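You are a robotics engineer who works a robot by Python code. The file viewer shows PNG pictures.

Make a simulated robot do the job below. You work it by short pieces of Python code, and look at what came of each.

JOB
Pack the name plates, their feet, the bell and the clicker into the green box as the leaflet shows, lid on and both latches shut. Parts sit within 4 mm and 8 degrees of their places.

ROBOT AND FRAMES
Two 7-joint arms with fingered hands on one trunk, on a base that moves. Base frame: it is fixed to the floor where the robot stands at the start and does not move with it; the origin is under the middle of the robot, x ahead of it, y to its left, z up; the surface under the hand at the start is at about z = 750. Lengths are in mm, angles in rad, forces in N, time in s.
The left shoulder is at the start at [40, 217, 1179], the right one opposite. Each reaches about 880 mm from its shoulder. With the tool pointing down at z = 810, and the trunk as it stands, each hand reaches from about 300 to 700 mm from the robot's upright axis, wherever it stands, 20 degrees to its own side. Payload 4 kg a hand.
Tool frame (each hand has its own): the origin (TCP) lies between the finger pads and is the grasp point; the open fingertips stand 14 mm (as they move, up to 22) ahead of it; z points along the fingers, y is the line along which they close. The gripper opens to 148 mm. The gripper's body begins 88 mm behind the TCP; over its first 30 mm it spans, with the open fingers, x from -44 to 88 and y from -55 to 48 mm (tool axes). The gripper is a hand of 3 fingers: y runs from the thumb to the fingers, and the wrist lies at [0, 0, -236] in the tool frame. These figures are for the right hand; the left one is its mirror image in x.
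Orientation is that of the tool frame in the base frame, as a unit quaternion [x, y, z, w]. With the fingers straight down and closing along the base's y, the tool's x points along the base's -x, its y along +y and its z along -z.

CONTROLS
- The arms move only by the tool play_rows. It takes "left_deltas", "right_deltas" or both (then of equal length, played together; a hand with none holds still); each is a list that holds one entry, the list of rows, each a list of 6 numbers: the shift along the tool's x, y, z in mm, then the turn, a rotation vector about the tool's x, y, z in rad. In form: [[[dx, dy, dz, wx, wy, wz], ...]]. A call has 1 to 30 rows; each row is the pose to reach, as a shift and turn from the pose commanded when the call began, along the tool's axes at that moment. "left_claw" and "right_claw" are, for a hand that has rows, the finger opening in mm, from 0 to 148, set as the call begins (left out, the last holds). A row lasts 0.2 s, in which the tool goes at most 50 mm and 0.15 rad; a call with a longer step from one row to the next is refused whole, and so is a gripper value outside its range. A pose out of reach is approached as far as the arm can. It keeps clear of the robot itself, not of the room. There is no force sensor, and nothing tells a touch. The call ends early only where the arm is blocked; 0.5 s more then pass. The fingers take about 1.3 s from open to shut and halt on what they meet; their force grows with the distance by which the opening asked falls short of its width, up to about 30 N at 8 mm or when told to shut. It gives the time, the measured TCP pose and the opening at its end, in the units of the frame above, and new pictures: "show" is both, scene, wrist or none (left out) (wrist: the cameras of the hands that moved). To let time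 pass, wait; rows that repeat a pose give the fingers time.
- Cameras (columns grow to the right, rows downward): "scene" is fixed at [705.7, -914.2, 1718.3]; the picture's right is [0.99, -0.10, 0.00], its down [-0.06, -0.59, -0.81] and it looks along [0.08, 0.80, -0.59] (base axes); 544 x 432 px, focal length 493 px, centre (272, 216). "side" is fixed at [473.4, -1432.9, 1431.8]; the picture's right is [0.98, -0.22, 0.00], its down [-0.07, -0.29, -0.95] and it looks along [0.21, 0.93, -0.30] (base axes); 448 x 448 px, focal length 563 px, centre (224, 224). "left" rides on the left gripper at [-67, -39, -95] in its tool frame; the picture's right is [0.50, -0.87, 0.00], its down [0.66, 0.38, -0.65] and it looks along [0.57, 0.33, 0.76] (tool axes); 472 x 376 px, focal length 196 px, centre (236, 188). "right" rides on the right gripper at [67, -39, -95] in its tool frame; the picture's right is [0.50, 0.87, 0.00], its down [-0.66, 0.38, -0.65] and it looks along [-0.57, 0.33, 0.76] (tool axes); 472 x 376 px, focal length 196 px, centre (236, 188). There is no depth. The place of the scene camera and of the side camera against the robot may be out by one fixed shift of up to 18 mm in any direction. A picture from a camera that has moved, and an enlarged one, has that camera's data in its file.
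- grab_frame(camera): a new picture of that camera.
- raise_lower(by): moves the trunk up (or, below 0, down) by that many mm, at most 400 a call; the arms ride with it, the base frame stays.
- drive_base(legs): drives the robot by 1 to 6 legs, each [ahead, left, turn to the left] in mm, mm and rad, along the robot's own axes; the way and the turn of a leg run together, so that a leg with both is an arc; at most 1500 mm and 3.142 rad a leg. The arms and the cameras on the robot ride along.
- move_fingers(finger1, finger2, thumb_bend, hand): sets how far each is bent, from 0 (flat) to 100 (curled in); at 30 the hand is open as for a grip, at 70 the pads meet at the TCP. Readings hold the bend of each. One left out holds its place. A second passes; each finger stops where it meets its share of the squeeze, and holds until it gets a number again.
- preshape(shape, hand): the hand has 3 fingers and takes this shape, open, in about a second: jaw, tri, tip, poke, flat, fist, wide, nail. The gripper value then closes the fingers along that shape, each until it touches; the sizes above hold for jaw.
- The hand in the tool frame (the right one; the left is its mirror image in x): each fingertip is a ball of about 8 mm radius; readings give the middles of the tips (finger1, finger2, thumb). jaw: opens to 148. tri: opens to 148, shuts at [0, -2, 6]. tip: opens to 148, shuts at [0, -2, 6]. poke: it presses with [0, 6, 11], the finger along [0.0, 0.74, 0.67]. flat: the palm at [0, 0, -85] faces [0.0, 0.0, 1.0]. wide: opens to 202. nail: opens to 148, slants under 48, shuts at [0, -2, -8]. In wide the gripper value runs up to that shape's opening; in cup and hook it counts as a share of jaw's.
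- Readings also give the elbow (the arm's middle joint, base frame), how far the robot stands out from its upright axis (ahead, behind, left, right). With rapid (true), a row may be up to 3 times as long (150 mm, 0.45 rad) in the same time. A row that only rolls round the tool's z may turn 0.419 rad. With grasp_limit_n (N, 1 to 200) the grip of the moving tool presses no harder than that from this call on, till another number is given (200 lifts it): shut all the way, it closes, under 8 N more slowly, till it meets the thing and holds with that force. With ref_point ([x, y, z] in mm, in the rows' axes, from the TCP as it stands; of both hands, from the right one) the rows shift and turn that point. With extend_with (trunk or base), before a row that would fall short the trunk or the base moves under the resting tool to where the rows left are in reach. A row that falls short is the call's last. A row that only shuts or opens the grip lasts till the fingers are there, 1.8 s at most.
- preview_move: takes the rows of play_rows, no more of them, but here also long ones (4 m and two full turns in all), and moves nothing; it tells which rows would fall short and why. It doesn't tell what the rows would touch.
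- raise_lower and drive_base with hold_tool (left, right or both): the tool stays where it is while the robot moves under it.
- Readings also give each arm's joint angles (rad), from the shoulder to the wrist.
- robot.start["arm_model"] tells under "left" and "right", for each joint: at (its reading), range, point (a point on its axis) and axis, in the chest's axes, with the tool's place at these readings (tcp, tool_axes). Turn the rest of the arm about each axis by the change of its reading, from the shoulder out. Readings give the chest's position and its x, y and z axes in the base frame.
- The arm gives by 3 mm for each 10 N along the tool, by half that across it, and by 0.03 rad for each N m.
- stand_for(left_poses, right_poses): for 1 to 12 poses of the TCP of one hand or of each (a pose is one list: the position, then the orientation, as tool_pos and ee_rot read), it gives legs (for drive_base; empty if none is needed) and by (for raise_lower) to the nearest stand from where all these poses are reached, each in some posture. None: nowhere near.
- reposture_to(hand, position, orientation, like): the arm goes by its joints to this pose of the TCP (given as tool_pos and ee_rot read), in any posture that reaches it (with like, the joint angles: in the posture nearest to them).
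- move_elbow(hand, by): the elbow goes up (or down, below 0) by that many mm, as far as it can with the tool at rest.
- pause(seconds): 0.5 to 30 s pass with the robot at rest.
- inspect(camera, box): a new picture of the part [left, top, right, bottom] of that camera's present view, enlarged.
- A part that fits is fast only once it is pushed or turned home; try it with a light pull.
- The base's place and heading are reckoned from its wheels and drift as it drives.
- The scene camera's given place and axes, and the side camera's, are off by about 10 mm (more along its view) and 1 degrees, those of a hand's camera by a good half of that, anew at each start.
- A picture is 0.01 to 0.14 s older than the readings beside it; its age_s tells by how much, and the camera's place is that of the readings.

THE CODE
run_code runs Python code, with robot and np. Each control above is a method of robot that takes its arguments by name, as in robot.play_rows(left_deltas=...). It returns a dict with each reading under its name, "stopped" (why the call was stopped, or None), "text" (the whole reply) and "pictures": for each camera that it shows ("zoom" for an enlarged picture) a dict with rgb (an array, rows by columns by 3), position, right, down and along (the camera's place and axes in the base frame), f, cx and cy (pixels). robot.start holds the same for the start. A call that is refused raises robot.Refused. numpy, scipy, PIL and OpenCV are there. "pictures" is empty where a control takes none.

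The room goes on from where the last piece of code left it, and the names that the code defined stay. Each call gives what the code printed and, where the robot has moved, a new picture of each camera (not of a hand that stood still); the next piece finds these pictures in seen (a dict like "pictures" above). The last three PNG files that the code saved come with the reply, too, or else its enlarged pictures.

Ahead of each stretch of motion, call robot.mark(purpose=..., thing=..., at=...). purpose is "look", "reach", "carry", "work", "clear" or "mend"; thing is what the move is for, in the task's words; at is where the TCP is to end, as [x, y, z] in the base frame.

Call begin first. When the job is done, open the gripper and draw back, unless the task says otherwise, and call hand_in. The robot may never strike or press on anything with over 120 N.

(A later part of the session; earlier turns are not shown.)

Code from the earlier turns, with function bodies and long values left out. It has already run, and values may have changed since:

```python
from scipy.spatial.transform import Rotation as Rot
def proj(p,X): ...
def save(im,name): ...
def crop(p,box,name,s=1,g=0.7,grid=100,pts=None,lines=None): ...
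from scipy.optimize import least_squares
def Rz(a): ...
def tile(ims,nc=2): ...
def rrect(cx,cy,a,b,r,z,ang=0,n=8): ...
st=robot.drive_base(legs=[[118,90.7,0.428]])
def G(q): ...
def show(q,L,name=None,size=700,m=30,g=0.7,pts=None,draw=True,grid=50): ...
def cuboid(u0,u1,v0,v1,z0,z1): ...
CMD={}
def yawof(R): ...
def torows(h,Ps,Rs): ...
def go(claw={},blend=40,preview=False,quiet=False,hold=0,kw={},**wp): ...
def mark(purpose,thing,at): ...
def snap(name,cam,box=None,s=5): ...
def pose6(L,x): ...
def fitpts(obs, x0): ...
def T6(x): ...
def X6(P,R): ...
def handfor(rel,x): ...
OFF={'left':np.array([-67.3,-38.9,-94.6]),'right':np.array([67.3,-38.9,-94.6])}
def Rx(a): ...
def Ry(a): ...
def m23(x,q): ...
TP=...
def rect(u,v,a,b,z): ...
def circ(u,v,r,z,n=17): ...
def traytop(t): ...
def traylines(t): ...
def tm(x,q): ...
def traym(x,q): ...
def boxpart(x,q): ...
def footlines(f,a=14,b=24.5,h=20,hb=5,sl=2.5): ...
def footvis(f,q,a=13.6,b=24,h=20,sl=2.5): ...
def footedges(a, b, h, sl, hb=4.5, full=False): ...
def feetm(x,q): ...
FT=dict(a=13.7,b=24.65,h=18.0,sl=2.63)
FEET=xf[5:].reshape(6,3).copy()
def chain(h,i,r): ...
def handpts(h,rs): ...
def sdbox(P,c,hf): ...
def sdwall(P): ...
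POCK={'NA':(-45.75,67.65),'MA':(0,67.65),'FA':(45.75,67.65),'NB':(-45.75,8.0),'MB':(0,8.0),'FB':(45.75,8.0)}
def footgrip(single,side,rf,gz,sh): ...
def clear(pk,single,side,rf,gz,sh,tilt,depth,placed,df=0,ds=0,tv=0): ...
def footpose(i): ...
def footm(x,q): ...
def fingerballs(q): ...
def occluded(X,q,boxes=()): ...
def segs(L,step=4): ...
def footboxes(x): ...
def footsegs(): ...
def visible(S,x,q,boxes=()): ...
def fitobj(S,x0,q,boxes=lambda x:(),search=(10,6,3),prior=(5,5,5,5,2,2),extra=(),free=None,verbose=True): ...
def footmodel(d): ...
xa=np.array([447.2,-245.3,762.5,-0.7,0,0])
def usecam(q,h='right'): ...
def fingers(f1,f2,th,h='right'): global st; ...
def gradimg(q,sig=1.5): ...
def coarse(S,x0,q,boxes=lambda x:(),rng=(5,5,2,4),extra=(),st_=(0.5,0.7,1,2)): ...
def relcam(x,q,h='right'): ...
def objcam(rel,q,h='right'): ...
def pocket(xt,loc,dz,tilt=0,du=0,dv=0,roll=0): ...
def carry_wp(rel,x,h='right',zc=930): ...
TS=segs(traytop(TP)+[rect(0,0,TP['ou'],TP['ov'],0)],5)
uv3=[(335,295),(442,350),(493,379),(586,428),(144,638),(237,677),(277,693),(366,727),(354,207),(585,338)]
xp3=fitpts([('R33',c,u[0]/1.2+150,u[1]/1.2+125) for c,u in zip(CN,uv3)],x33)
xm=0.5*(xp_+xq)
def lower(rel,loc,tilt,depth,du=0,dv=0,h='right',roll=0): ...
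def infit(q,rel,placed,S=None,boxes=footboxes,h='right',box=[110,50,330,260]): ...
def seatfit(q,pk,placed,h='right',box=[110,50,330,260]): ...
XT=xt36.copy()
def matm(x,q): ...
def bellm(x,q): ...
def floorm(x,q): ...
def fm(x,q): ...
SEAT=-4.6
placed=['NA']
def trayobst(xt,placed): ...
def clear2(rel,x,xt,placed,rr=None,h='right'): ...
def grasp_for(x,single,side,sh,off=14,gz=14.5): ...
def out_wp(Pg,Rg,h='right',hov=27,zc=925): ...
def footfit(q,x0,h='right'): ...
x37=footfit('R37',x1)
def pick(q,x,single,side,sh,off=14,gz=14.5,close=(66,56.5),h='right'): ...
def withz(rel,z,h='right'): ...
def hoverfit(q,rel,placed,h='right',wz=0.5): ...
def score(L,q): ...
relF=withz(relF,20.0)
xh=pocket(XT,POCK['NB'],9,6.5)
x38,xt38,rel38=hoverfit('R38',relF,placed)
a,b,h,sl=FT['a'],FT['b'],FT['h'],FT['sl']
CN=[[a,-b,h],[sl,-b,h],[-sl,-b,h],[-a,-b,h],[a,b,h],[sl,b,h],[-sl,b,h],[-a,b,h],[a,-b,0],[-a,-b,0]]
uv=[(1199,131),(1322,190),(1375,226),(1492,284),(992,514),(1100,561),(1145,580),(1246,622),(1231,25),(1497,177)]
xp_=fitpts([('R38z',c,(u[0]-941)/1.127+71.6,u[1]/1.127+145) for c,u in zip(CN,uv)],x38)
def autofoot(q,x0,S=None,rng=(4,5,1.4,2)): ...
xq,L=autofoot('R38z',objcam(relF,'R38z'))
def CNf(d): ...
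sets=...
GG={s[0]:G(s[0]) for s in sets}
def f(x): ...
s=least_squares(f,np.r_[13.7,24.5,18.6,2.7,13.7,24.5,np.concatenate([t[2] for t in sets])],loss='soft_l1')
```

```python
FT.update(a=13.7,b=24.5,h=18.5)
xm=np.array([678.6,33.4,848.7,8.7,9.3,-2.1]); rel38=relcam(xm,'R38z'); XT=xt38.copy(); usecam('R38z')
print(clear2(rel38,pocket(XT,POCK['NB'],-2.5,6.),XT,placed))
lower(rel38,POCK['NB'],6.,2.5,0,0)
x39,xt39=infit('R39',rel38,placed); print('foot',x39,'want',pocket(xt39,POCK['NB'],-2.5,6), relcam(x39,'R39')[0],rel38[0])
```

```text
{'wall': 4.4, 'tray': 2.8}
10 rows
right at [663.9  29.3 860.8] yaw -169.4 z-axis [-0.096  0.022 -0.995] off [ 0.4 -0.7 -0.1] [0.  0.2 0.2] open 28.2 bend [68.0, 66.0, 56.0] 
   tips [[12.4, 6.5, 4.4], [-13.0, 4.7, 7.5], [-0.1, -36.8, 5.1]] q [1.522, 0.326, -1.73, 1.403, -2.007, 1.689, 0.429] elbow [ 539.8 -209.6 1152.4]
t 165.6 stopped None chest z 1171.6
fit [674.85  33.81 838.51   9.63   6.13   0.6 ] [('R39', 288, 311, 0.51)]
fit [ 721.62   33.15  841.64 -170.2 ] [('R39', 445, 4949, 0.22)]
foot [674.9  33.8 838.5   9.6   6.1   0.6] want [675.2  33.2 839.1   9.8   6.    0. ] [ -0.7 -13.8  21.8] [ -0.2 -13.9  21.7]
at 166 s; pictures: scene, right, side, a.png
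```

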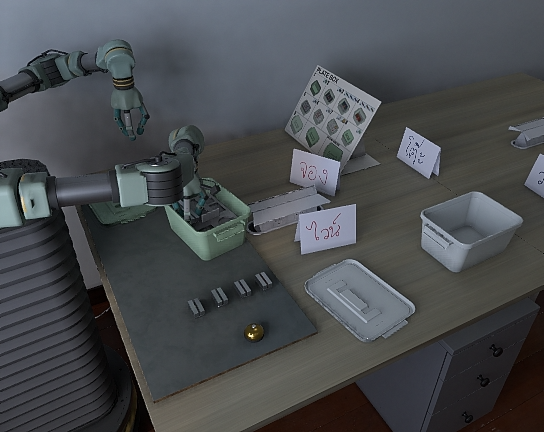

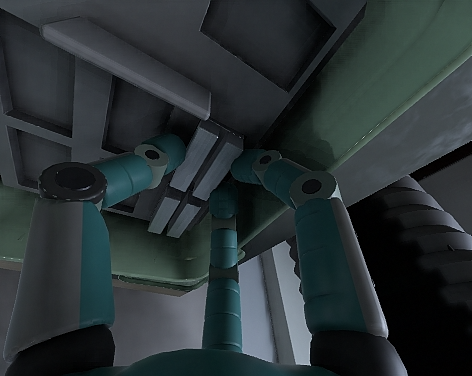

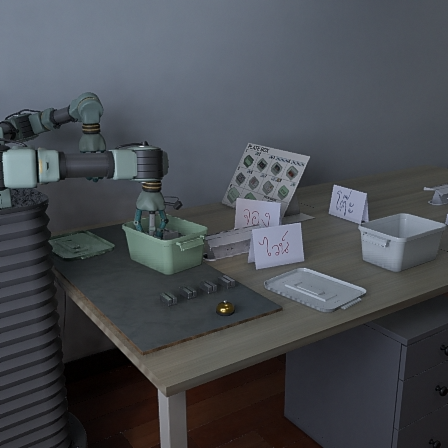

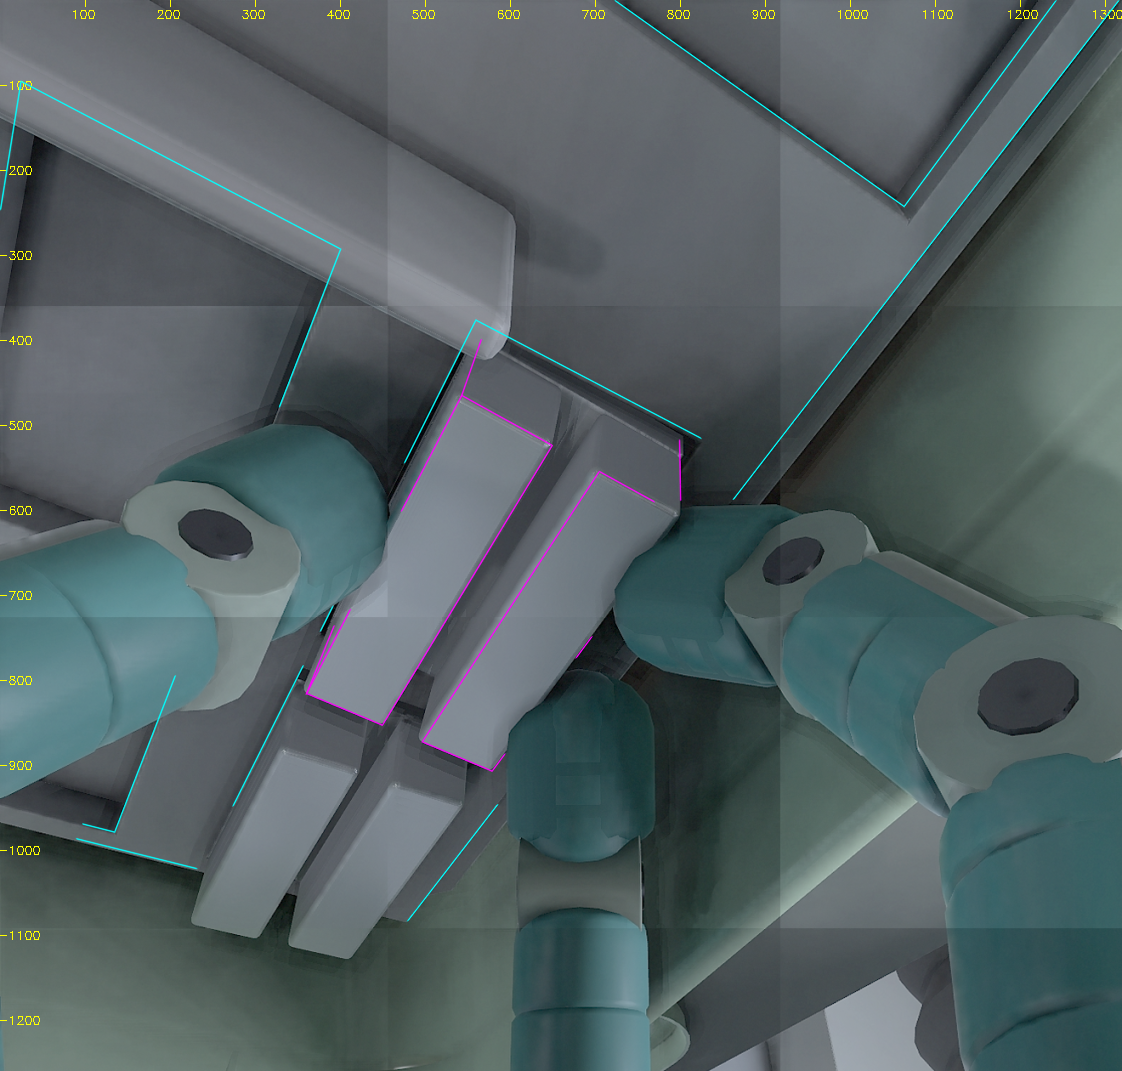

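```python
mark('clear','foot',CMD['right'][0])
fingers(63,63,51.5)
def seatfit(q,pk,placed,h='right',box=[110,50,330,260]):
    snap(q,h,box,6); S=footsegs(); S=S[S[:,:,2].min(1)>8]
    x=pocket(XT,POCK[pk],SEAT); ex=list(footboxes(x))+trayobst(XT,placed)
    xt=coarse(TS,XT,q,rng=(3,3,2,1),extra=ex,st_=(0.5,0.5,1,1)); xt,Lt=fitobj(TS,xt,q,search=(6,4,3),extra=ex,free=(0,1,2,3))
    x=pocket(xt,POCK[pk],SEAT); x=coarse(S,x,q,footboxes,rng=(2,2,3,2)); x,L=fitobj(S,x,q,footboxes,search=(5,4,3))
    crop(G(q),[0,0,1320,1260],'a.png',0.6,0.55,100,None,L+[(l,(0,255,255)) for l in Lt])
    print('foot minus place',x-pocket(xt,POCK[pk],SEAT)); return x,xt
x40,xt40=seatfit('R40','NB',placed); placed.append('NB'); XT=xt40.copy()
snap('S40','scene',[165,180,250,240],6)
xtS,_=fitobj(TS,np.r_[722.6,35.1,XT[2:]],'S40',search=(6,4,3),extra=trayobst(XT,placed),free=(0,1,3))
H=cuboid(-TP['hl'],TP['hl'],TP['hv0']-2.5,TP['hv0']+2.5,0,TP['hh'])
save(tile([show('R38',pose6(H,xt38),None,700,40,0.55),show('S40',pose6(H,xtS),None,700,20,0.55)]),'b.png')
```

```text
bend [63.0, 63.0, 51.0] r [19.8 20.6 44. ] z [6.1, 5.7, 6.4] open 41.7 t 166.7
fit [ 721.75   33.24  841.89 -170.16] [('R40', 562, 5012, 0.4)]
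fit [677.34  32.52 839.27   9.53  -0.63  -1.03] [('R40', 313, 350, 0.89)]
foot minus place [ 2.  -0.8  2.  -0.3 -0.6 -1. ]
fit [ 722.65   35.02 -170.11] [('S40', 232, 315, 0.32)]
at 167 s; pictures: scene, right, side, a.png, b.png
```

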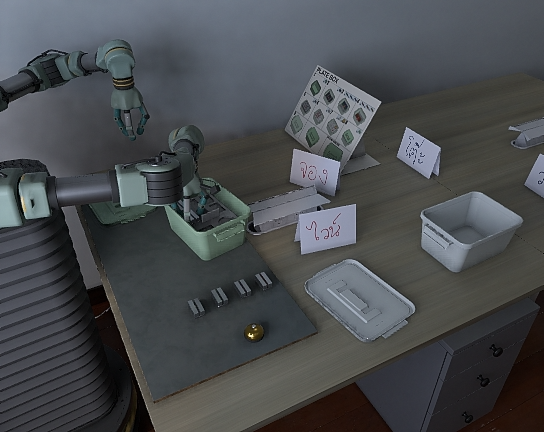

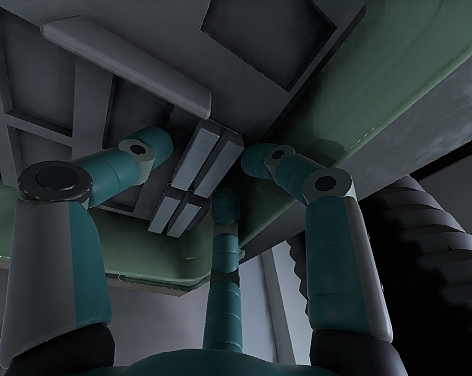

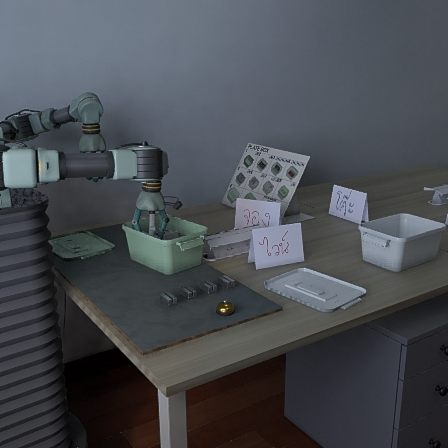

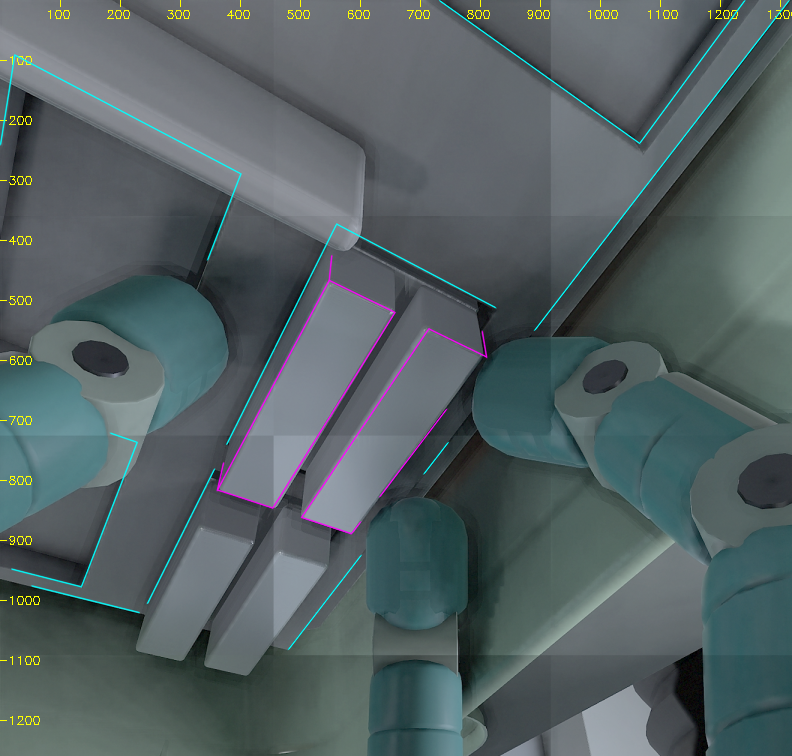

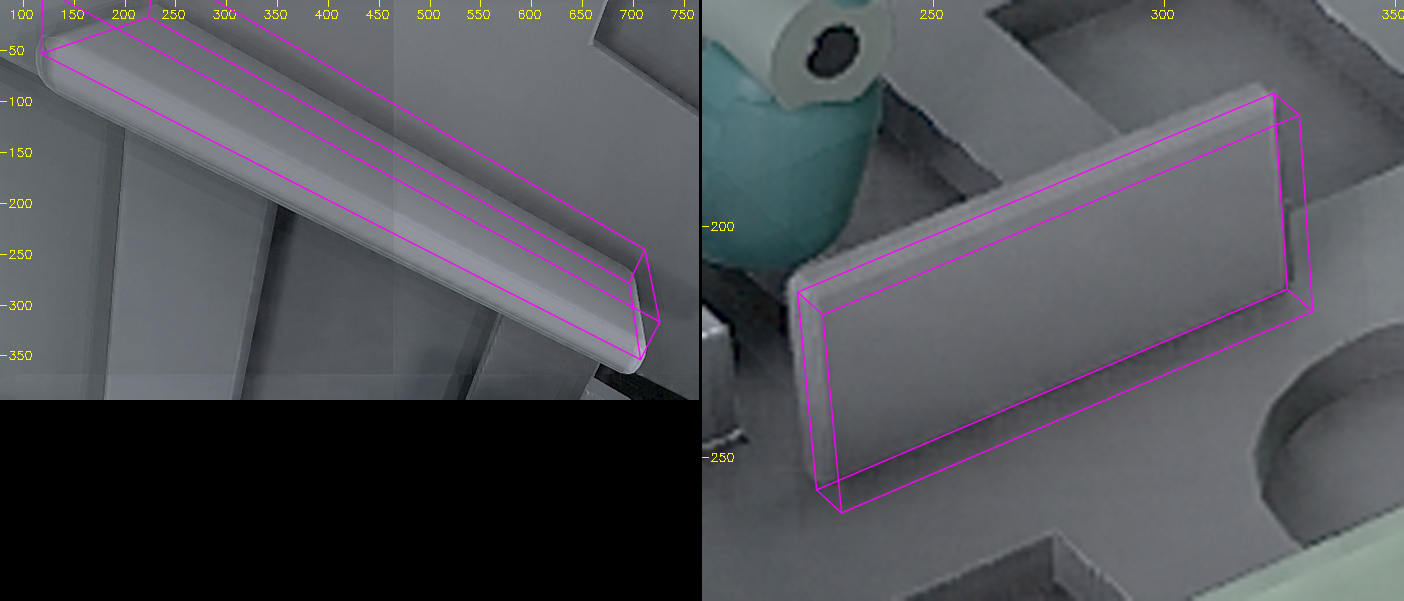

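```python
TP['hv0']=28.3
def clear2(rel,x,xt,placed,rr=None,h='right'):
    P,R=handfor(rel,x); rr=rr if rr is not None else [np.hypot(*t[:2]) for t in st[h+'_fingertips']]
    Pn,Rd,I=handpts(h,rr); a=(xt[3]+360)%360-180; X=(Pn@R.T+P-xt[:3])@Rz(np.radians(a))
    o={'wall':(sdwall(X)-Rd).min(),'tray':(X[:,2]-Rd).min(),'handle':(sdbox(X,[0,-28.3,13],[29.4,2.5,13])-Rd).min()}
    for k in placed: o[k]=(sdbox(X,[*POCK[k],4.7],[13.8,24.6,9.3])-Rd).min()
    return {k:round(float(v),1) for k,v in o.items() if v<8}
def relof(single,side,sh,off=13,gz=15):
    P,R=grasp_for(np.zeros(6),single,side,sh,off,gz); return (-R.T@P,R.T)
for pk,sh in[('FA',-2),('FB',0)]:
    rl=relof(0,-1,sh); x=pocket(XT,POCK[pk],-2.5,-6.5); print(pk,clear2(rl,x,XT,placed,[34,15,15]),clear2(rl,x,XT,placed,[43,21,21]))
x5=np.array([FEET[5][0]-1.5,FEET[5][1]-1.5,763.6,0,0,0]); Pg,Rg=grasp_for(x5,0,-1,-2)
keep=CMD['right']; wp=out_wp(Pg,Rg); go(right=wp,blend=[6,26,50,20],preview=True)
P1,R1=handfor(relof(0,-1,-2),pocket(XT,POCK['FA'],-2.5,-6.5)); print(P1,yawof(R1))
print(robot.preview_move(right_deltas=[torows('right',[P1+[0,0,70],P1],[R1,R1])])['text'])
```

```text
FA {'wall': 6.1, 'tray': 1.7} {'wall': 2.4, 'tray': 0.7}
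FB {'wall': 6.1, 'tray': 1.7} {'wall': 3.1, 'tray': 0.7}
every row is in reach
right fingertips at the last pose, as now bent (base frame): [[805.0, 59.0, 806.0], [827.0, 88.0, 806.0], [858.0, 40.0, 806.0]]
[766.  107.5 861.7] 129.683792576593
every row is in reach
right fingertips at the last pose, as now bent (base frame): [[657.0, 370.0, 854.0], [674.0, 402.0, 858.0], [712.0, 360.0, 859.0]]
at 167 s; pictures: scene, side
```

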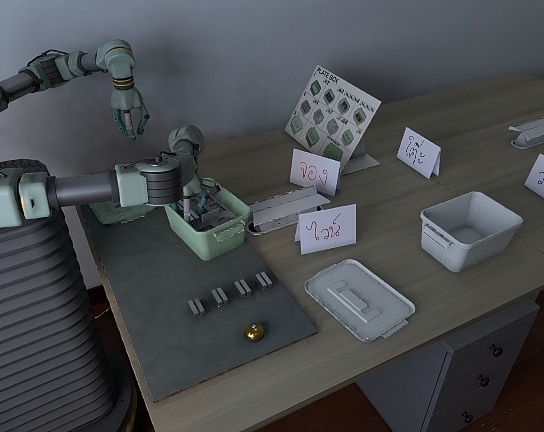

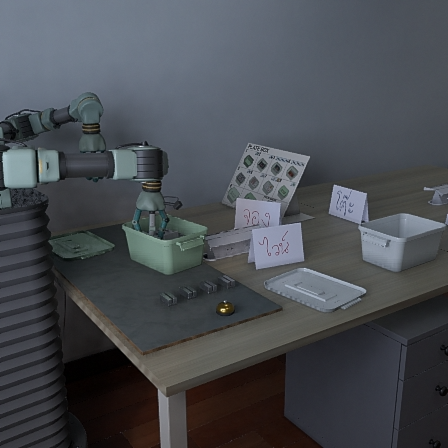

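```python
mark('reach','foot',Pg); go(right=out_wp(Pg,Rg,hov=30),blend=[6,26,50,20])
x41=footfit('R41',x5)
```

```text
16 rows
right at [ 791.2 -241.1  813.2] yaw 120.2 z-axis [-0.002  0.004 -1.   ] off [ 1.1 -1.9 -0.9] [0.2 0.1 0.2] open 41.7 bend [63.0, 63.0, 51.0] 
   tips [[17.3, 9.6, 6.1], [-18.0, 10.1, 5.7], [0.2, -44.0, 6.4]] q [1.403, 0.517, -1.669, 0.705, -2.0, 1.599, 0.819] elbow [ 521.1 -276.9 1114.8]
t 171.2 stopped None chest z 1171.9
fit [ 778.   -240.18  766.13    0.26] [('R41', 251, 308, 0.36)]
at 171 s; pictures: scene, right, side, a.png
```

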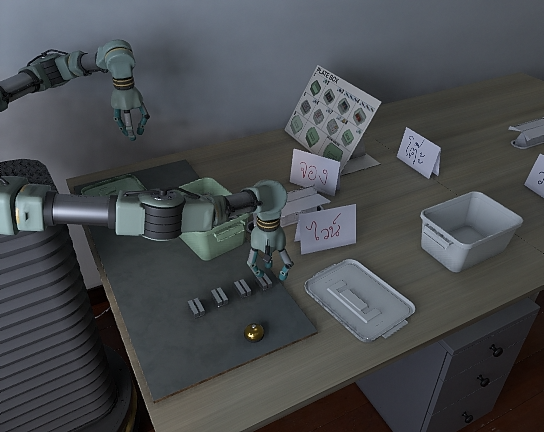

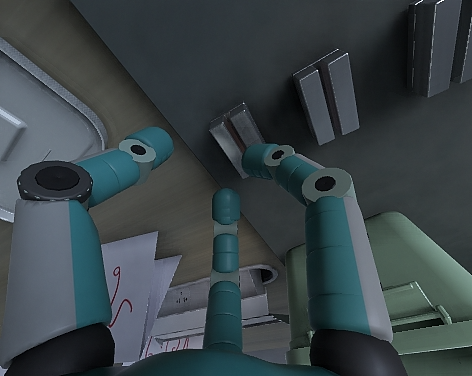

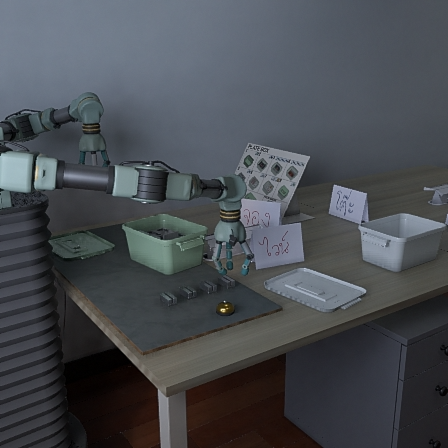

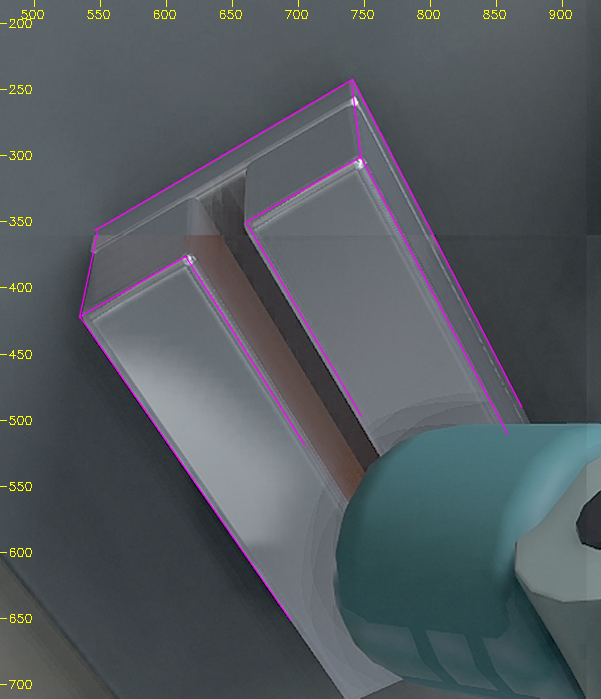

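```python
snap('R41w','right',[190,0,472,200],5); nb=[]
for i in(4,3):
    x=np.array([FEET[i][0],FEET[i][1]-3,764,0,0,0]); x=coarse(footsegs(),x,'R41w',footboxes,rng=(4,4,2,2)); x,L=fitobj(footsegs(),x,'R41w',footboxes,search=(6,4,3),free=(0,1,2,3)); nb.append(x)
z=0.5*(nb[0][2]+nb[1][2]); x=x41.copy(); c=G('R41')['position']; x[:3]=c+(x[:3]-c)*(z-c[2])/(x[2]-c[2]); print(x)
def pick(q,x,single,side,sh,off=14,gz=14.5,close=(66,56.5),h='right',claw=None):
    usecam(q,h); Pg,Rg=grasp_for(x,single,side,sh,off,gz)
    go(**{h:[(Pg+[0,0,14],Rg,7),(Pg,Rg,8)]},blend=4,quiet=True,claw={h:claw} if claw else {})
    b=[close[0]]*3; b[single]=close[1]; fingers(*b,h=h)
    q2=q+'g'; snap(q2,h,[120,60,340,270],6); xx=coarse(footsegs(),x,q2,footboxes,rng=(4,4,2,4)); xx,L=fitobj(footsegs(),xx,q2,footboxes,search=(6,4,3))
    show(q2,L,'a.png',700,80,0.6); rel=relcam(xx,q2,h); print('in hand',rel[0]); usecam(q2,h); return rel
relF=pick('R41',x,0,-1,-2,off=13,gz=14,claw=66)
print(clear2(relF,pocket(XT,POCK['FA'],-2.5,-6.5),XT,placed))
```

```text
fit [ 716.06 -239.87  766.      0.03] [('R41w', 405, 472, 0.49)]
fit [ 651.21 -241.21  767.68    0.1 ] [('R41w', 380, 748, 0.46)]
[ 777.9 -240.5  766.8    0.3    0.     0. ]
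bend [56.0, 64.0, 66.0] r [32.9 19.8 16.3] z [5.8, 6.8, 5.8] open 29.0 t 173.9
fit [ 776.01 -240.09  765.07   -1.43    0.38   -0.41] [('R41g', 312, 392, 0.54)]
in hand [10.8  7.7 22. ]
{'wall': 3.8, 'tray': 2.7}
at 174 s; pictures: scene, right, side, a.png
```

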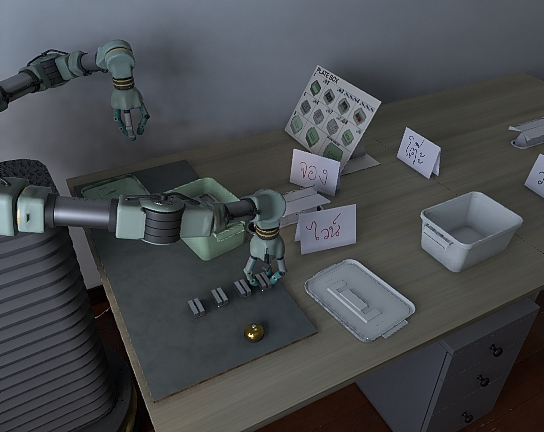

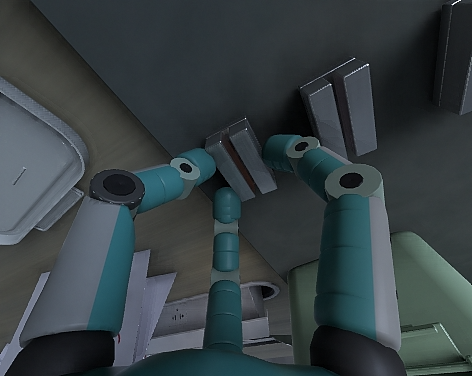

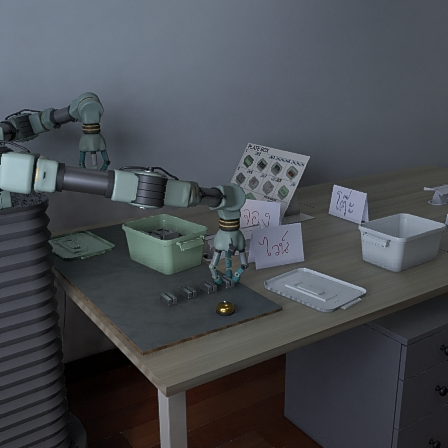

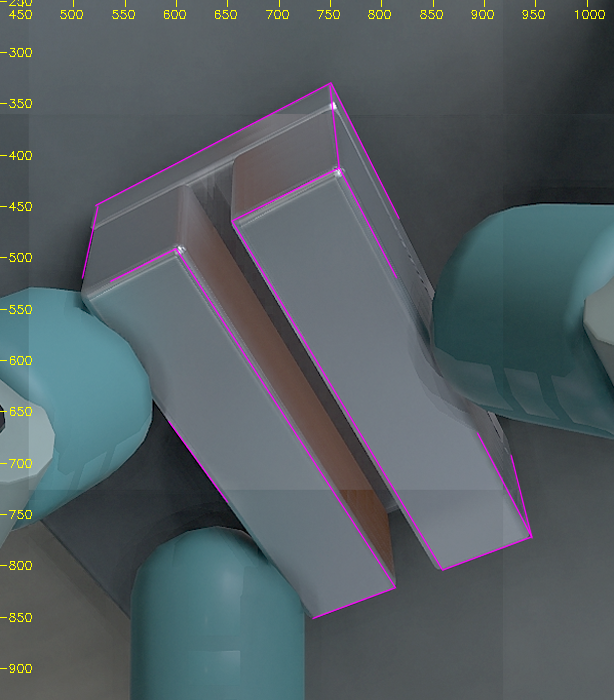

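```python
def hoverfit(q,rel,placed,h='right',zb=[150,85,300,235]):
    snap(q,h,[40,20,432,300],4); snap(q+'z',h,zb,6)
    x,L=autofoot(q+'z',objcam(rel,q,h))
    ex=list(footboxes(x))+trayobst(XT,placed)
    xt=coarse(TS,XT,q,rng=(4,4,3,2),extra=ex,st_=(0.7,0.7,1,1)); xt,Lt=fitobj(TS,xt,q,search=(6,4,3),extra=ex,free=(0,1,2,3))
    r2=relcam(x,q+'z',h); print('in hand',r2[0],'was',rel[0],'turn',np.degrees(Rot.from_matrix(r2[1]@rel[1].T).as_rotvec()))
    a=crop(G(q),[0,0,1568,1120],None,0.6,0.6,100,None,[(l,(0,255,255)) for l in Lt]); b=show(q+'z',L,None,672,40,0.5)
    save(np.hstack([a[:min(len(a),len(b))],b[:min(len(a),len(b))]]),'a.png')
    return x,xt,r2
xh=pocket(XT,POCK['FA'],10,-7,du=-1.5,dv=-1); mark('carry','foot',handfor(relF,pocket(XT,POCK['FA'],-2,-7))[0])
go(right=carry_wp(relF,xh),blend=[22,50,28,8])
x42,xt42,rel42=hoverfit('R42',relF,placed); print('foot',x42,'want',pocket(xt42,POCK['FA'],10,-7))
```

```text
16 rows
right at [764.1 109.6 873.9] yaw 131.3 z-axis [ 0.123  0.024 -0.992] off [-0.3  2.4 -1.4] [-0.4 -0.1  0.1] open 29.0 bend [56.0, 66.0, 66.0] 
   tips [[30.5, 16.8, 5.3], [-13.7, 8.2, 5.9], [-0.1, -16.3, 5.8]] q [1.503, 0.033, -1.669, 0.918, -2.14, 1.618, 1.326] elbow [ 545.5 -104.9 1144.4]
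t 178.7 stopped None chest z 1172.2
  1.443 [755.2 106.1 844.5  11.1   3.6   2.6]
  1.431 [754.3 101.7 852.2   7.4 -12.   -7.9]
  1.392 [754.2 101.9 852.5   7.7 -11.9  -6.1]
fit [ 722.8    33.93  842.03 -170.16] [('R42', 684, 5931, 0.35)]
in hand [11.7  5.8 28.9] was [10.8  7.7 22. ] turn [-8.1  7.4 -0.8]
foot [755.2 106.1 844.5  11.1   3.6   2.6] want [756.3 108.4 852.    9.8  -7.    0. ]
at 179 s; pictures: scene, right, side, a.png
```

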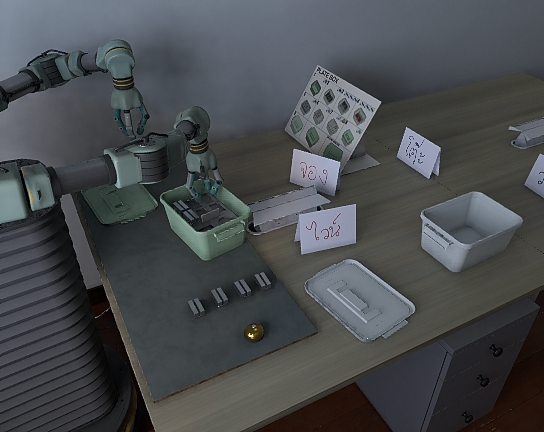

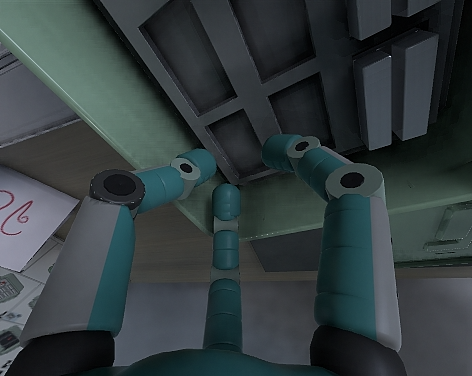

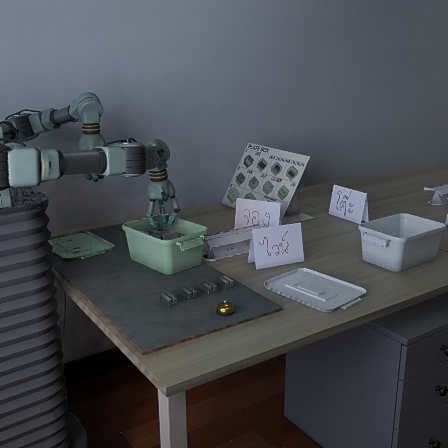

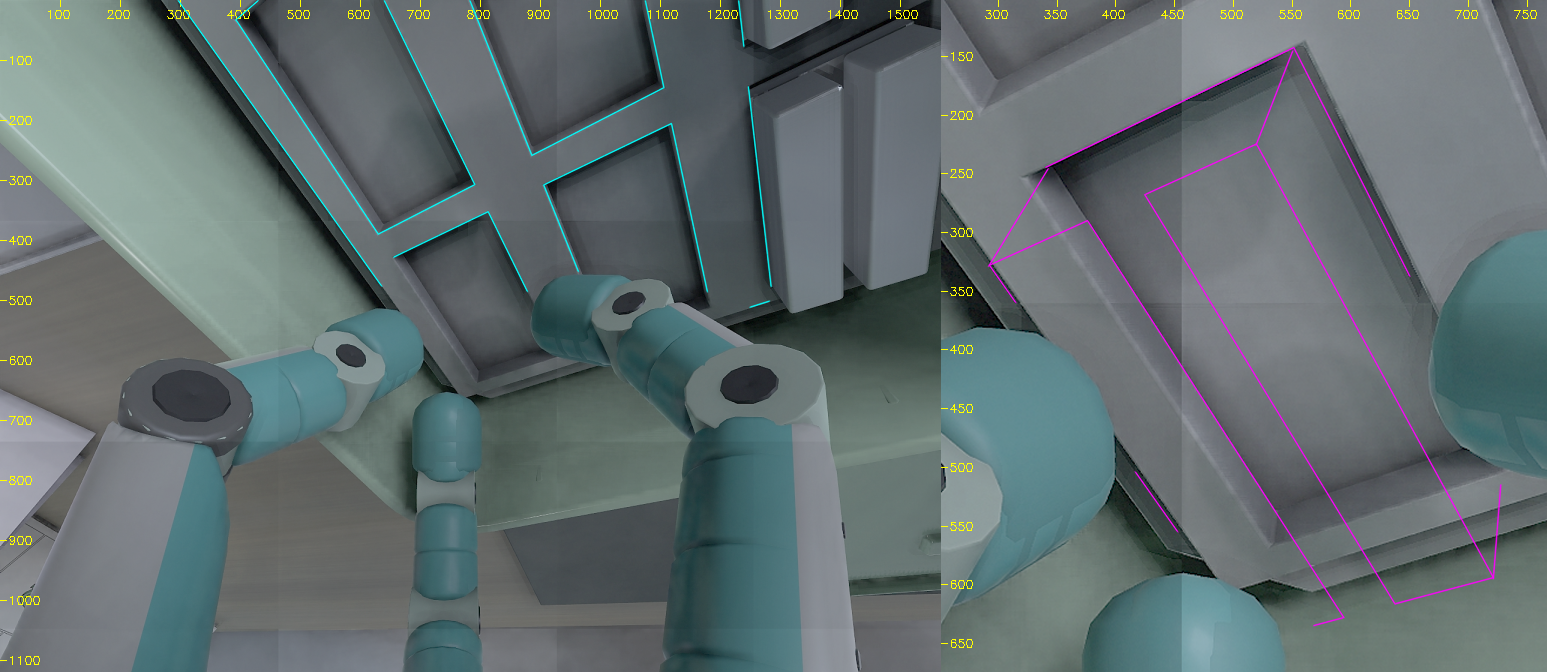

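```python
snap('S42','scene',[190,262,285,320],6); snap('D42','side',[155,272,245,312],6)
S=segs(footedges(13.74,24.66,18.02,2.63)); out=[]
for i in range(2,6):
    x=np.array([*FEET[i][:2],764.77,FEET[i][2],0,0]); x=coarse(S,x,'S42',rng=(5,5,0,6)); x,L=fitobj(S,x,['S42','D42'],search=(4,3),free=(0,1,3)); out+=L; print(FEET[i])
save(tile([show(q,out,None,900,30) for q in('S42','D42')],1),'a.png')
```

```text
fit [ 580.49 -243.4     0.03] [('S42', 53, 60, 0.1), ('D42', 60, 60, 0.2)]
[ 580.5 -243.3    0. ]
fit [ 647.84 -235.52   -0.02] [('S42', 60, 60, 0.11), ('D42', 60, 60, 0.2)]
[ 647.8 -235.5   -0.1]
fit [ 714.66 -235.29    0.21] [('S42', 60, 60, 0.12), ('D42', 60, 60, 0.19)]
[ 714.7 -235.4    0.2]
fit [ 774.8  -235.18   -2.5 ] [('S42', 60, 60, 0.09), ('D42', 60, 60, 0.13)]
[ 777.6 -235.6    0.2]
at 179 s; pictures: a.png
```

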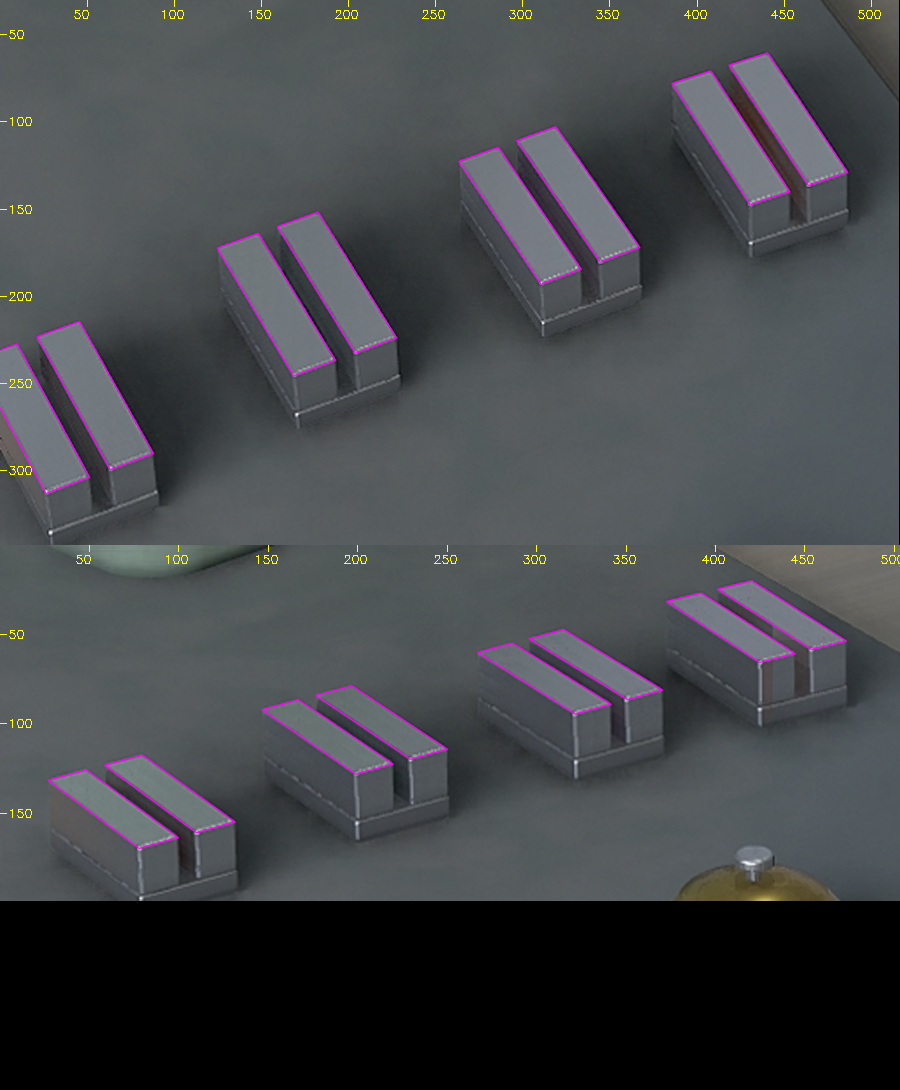

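```python
x5=np.array([775.2,-239.5,765.3,-2.5,0,0]); Pg,Rg=grasp_for(x5,0,-1,-2,13,13.5)
mark('mend','foot',Pg); go(right=out_wp(Pg,Rg,hov=30),blend=[6,26,50,20])
x43=footfit('R43',x5)
```

```text
14 rows
right at [ 788.  -240.8  816.2] yaw 117.7 z-axis [-0.002 -0.006 -1.   ] off [-0.1  1.3  1.4] [-0.3  0.1  0.2] open 29.0 bend [56.0, 66.0, 66.0] 
   tips [[30.5, 16.8, 5.3], [-13.7, 8.2, 5.9], [-0.1, -16.3, 5.8]] q [1.407, 0.538, -1.667, 0.752, -2.019, 1.602, 0.892] elbow [ 516.2 -287.3 1118.1]
t 182.6 stopped None chest z 1172.8
fit [ 774.1  -237.79  764.99   -2.5 ] [('R43', 366, 397, 0.71)]
at 183 s; pictures: scene, right, side, a.png
```

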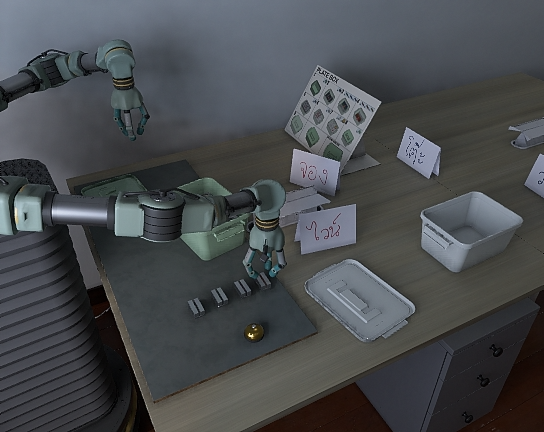

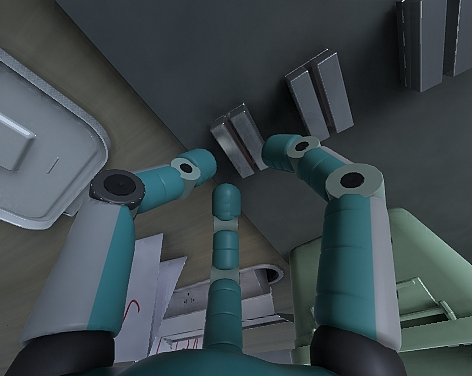

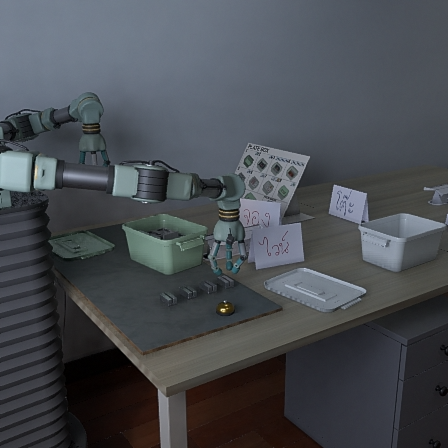

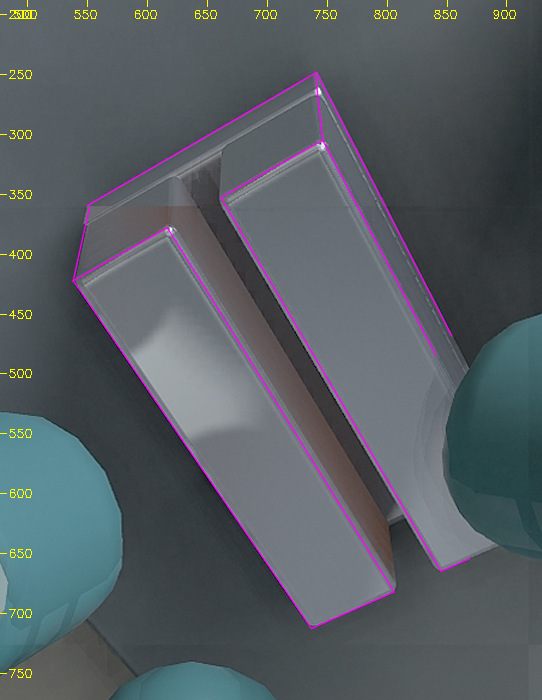

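```python
def pick(q,x,single,side,sh,off=14,gz=14.5,close=(66.5,59),h='right',claw=None,lim=20):
    usecam(q,h); Pg,Rg=grasp_for(x,single,side,sh,off,gz)
    go(**{h:[(Pg+[0,0,14],Rg,7),(Pg,Rg,8)]},blend=4,quiet=True,claw={h:claw} if claw else {},kw=dict(grasp_limit_n=lim))
    b=[close[0]]*3; b[single]=close[1]; fingers(*b,h=h)
    q2=q+'g'; snap(q2,h,[120,60,340,270],6); xx=coarse(footsegs(),x,q2,footboxes,rng=(4,4,2,4)); xx,L=fitobj(footsegs(),xx,q2,footboxes,search=(6,4,3))
    show(q2,L,'a.png',700,80,0.6); rel=relcam(xx,q2,h); print('in hand',rel[0]); usecam(q2,h); return rel
relF=pick('R43',x43-[0,0,0.5,0,0,0],0,-1,-2,off=12.5,gz=14,claw=64)
print(clear2(relF,pocket(XT,POCK['FA'],-2.5,-6.5),XT,placed))
```

```text
bend [56.0, 67.0, 67.0] r [34.1 13.6 10. ] z [7.1, 6.0, 3.6] open 25.5 t 185.5
fit [ 773.94 -235.07  765.48   -3.34   -5.33   -0.38] [('R43g', 334, 376, 0.93)]
in hand [ 8.9 11.1 18.5]
{'wall': 1.4, 'tray': 1.3}
at 186 s; pictures: scene, right, side, a.png
```

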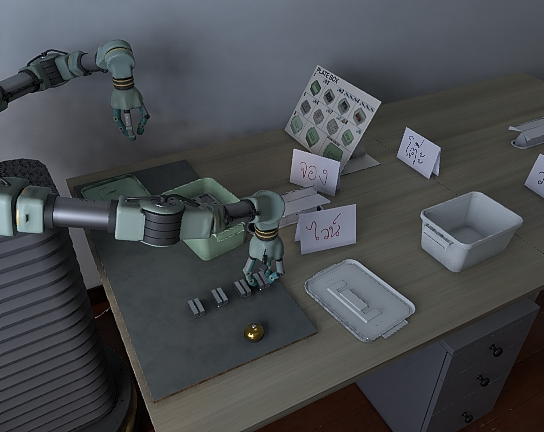

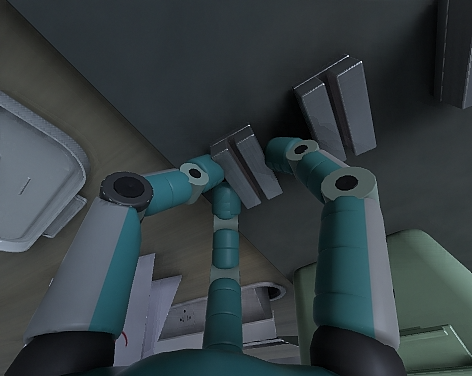

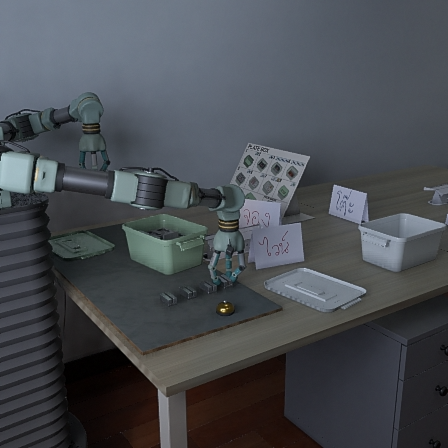

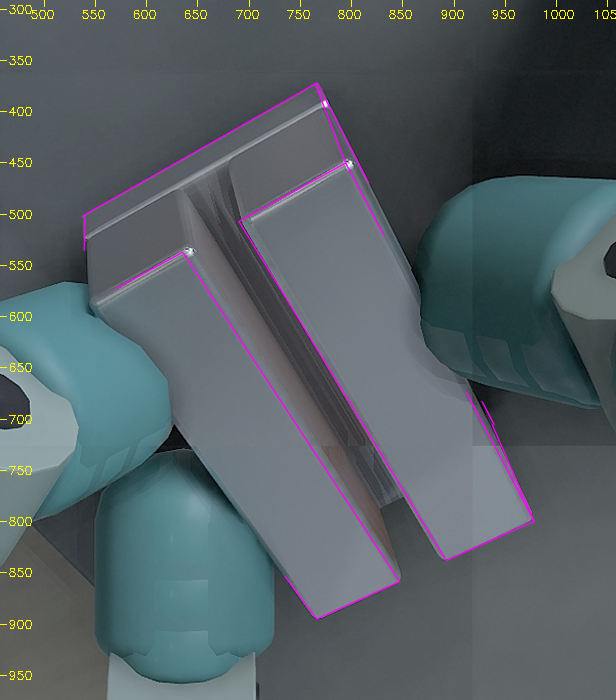

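```python
xq,L=autofoot('R43g',objcam(relF,'R43g'),rng=(2,2,1.4,2)); relF=relcam(xq,'R43g'); print(relF[0])
for t in(-7,-9,-11): print(t,clear2(relF,pocket(XT,POCK['FA'],-2.5,t),XT,placed))
xh=pocket(XT,POCK['FA'],11,-10,du=-1.5,dv=-2); mark('carry','foot',handfor(relF,pocket(XT,POCK['FA'],-2,-9))[0])
go(right=carry_wp(relF,xh),blend=[22,50,28,8])
x44,xt44,rel44=hoverfit('R44',relF,placed); print('foot',x44,'want',pocket(xt44,POCK['FA'],10,-9))
```

```text
2.518 [ 774.  -235.5  766.1   -4.4   -7.8   -1.6]
  2.508 [ 774.  -235.6  766.1   -4.4   -7.8   -1.6]
  2.494 [ 774.1 -235.2  765.6   -4.2   -7.6   -0.4]
[ 9.  10.7 17.9]
-7 {'wall': -1.1, 'tray': 0.4}
-9 {'wall': 0.9, 'tray': 0.5}
-11 {'wall': 2.7, 'tray': -0.2}
16 rows
right at [767.1 102.6 872.1] yaw 132.0 z-axis [ 0.04   0.038 -0.998] off [-0.3 -0.4  1. ] [ 0.2 -0.5 -0. ] open 25.6 bend [56.0, 67.0, 66.0] 
   tips [[29.1, 15.7, 6.2], [-11.6, 6.2, 6.0], [0.1, -13.3, 3.5]] q [1.501, -0.01, -1.672, 0.747, -2.053, 1.667, 1.154] elbow [ 542.6  -88.8 1145.3]
t 190.2 stopped None chest z 1172.3
  2.388 [756.7 101.5 852.5  13.1  -8.9  -0.8]
  2.349 [756.7 100.8 853.4  12.9  -9.4  -2.8]
  2.264 [756.9 101.9 852.1  12.8  -8.7   0.2]
fit [ 723.71   33.8   840.93 -170.34] [('R44', 704, 5457, 0.47)]
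in hand [10.   7.3 19.2] was [ 9.  10.7 17.9] turn [-0.1  1.7 -3.3]
foot [756.7 101.5 852.5  13.1  -8.9  -0.8] want [757.5 108.2 850.9   9.7  -9.    0. ]
at 190 s; pictures: scene, right, side, a.png
```

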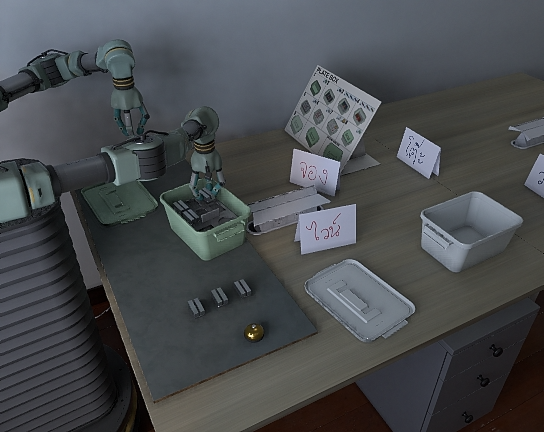

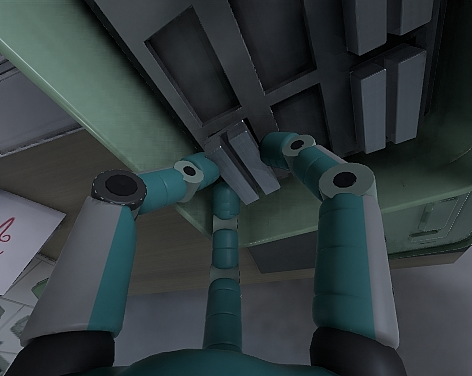

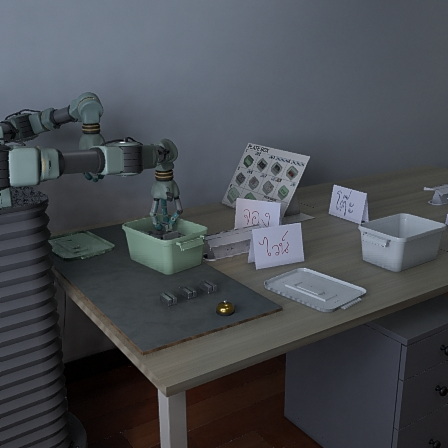

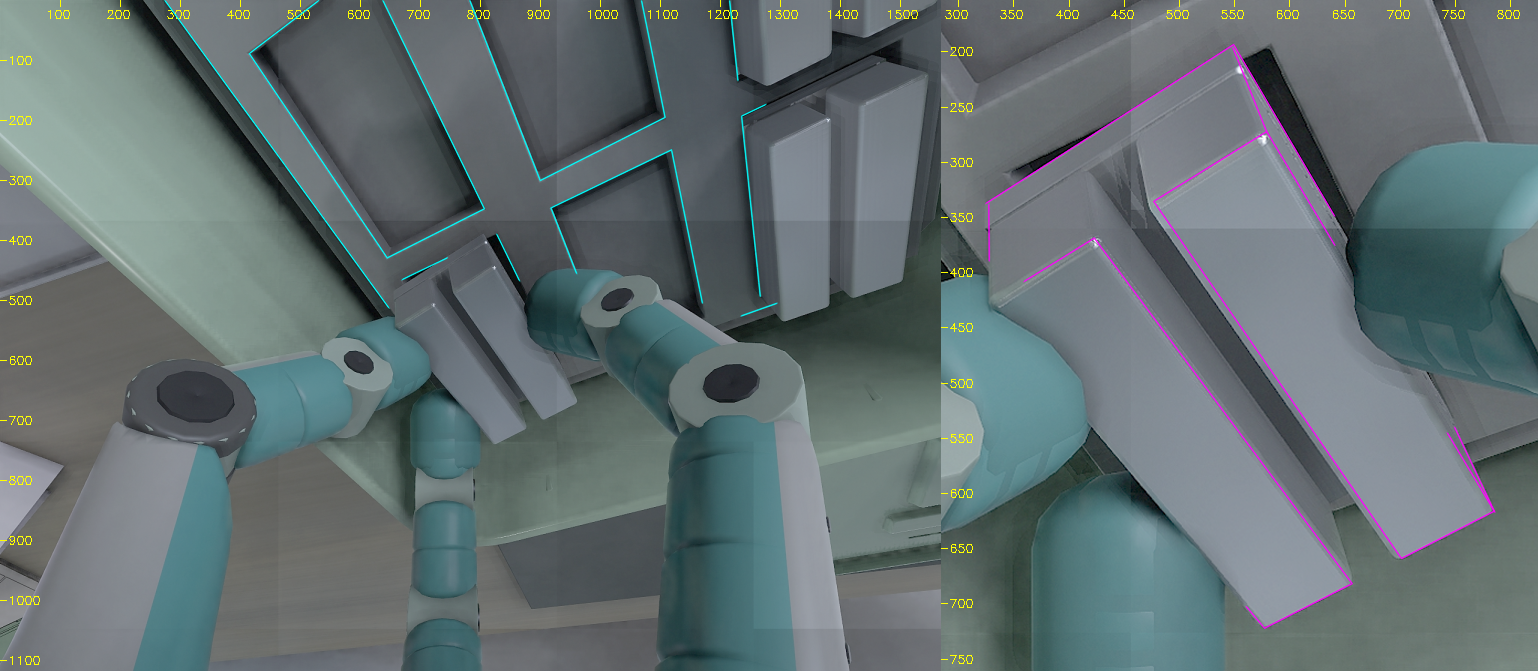

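```python
XT=xt44.copy(); rel44=relcam(np.array([756.75,101.4,852.6,13.0,-9.0,-1.1]),'R44z')
for t in(-8,-9,-10,-11,-12):
    for r in(0,3): print(t,r,clear2(rel44,pocket(XT,POCK['FA'],-2,t,roll=r),XT,placed),clear2(rel44,pocket(XT,POCK['FA'],-2,t,roll=r),XT,placed,[42,18,18]))
# wall check in this picture
for q in('R44',):
    def rimm(x,q): return [rrect(x[0],x[1],86.4,116.7,20,x[3],np.radians(x[2]))]
    crop(G(q),[0,0,1568,1120],'a.png',0.8,0.6,100,None,rimm([XT[0],XT[1],9.8,XT[2]+42.1],q))
```

```text
-8 0 {'wall': 2.7, 'tray': 2.1} {'wall': 0.5, 'tray': 1.9}
-8 3 {'wall': 2.1, 'tray': 1.9} {'wall': 0.3, 'tray': 1.5}
-9 0 {'wall': 3.5, 'tray': 1.7} {'wall': 1.4, 'tray': 1.3}
-9 3 {'wall': 3.0, 'tray': 1.6} {'wall': 1.2, 'tray': 1.3}
-10 0 {'wall': 4.4, 'tray': 1.4} {'wall': 2.3, 'tray': 0.8}
-10 3 {'wall': 4.0, 'tray': 1.3} {'wall': 2.1, 'tray': 0.7}
-11 0 {'wall': 5.2, 'tray': 1.0} {'wall': 3.2, 'tray': 0.3}
-11 3 {'wall': 4.9, 'tray': 0.9} {'wall': 2.9, 'tray': 0.2}
-12 0 {'wall': 6.1, 'tray': 0.6} {'wall': 4.1, 'tray': -0.3}
-12 3 {'wall': 5.7, 'tray': 0.5} {'wall': 3.8, 'tray': -0.3}
at 190 s; pictures: a.png
```

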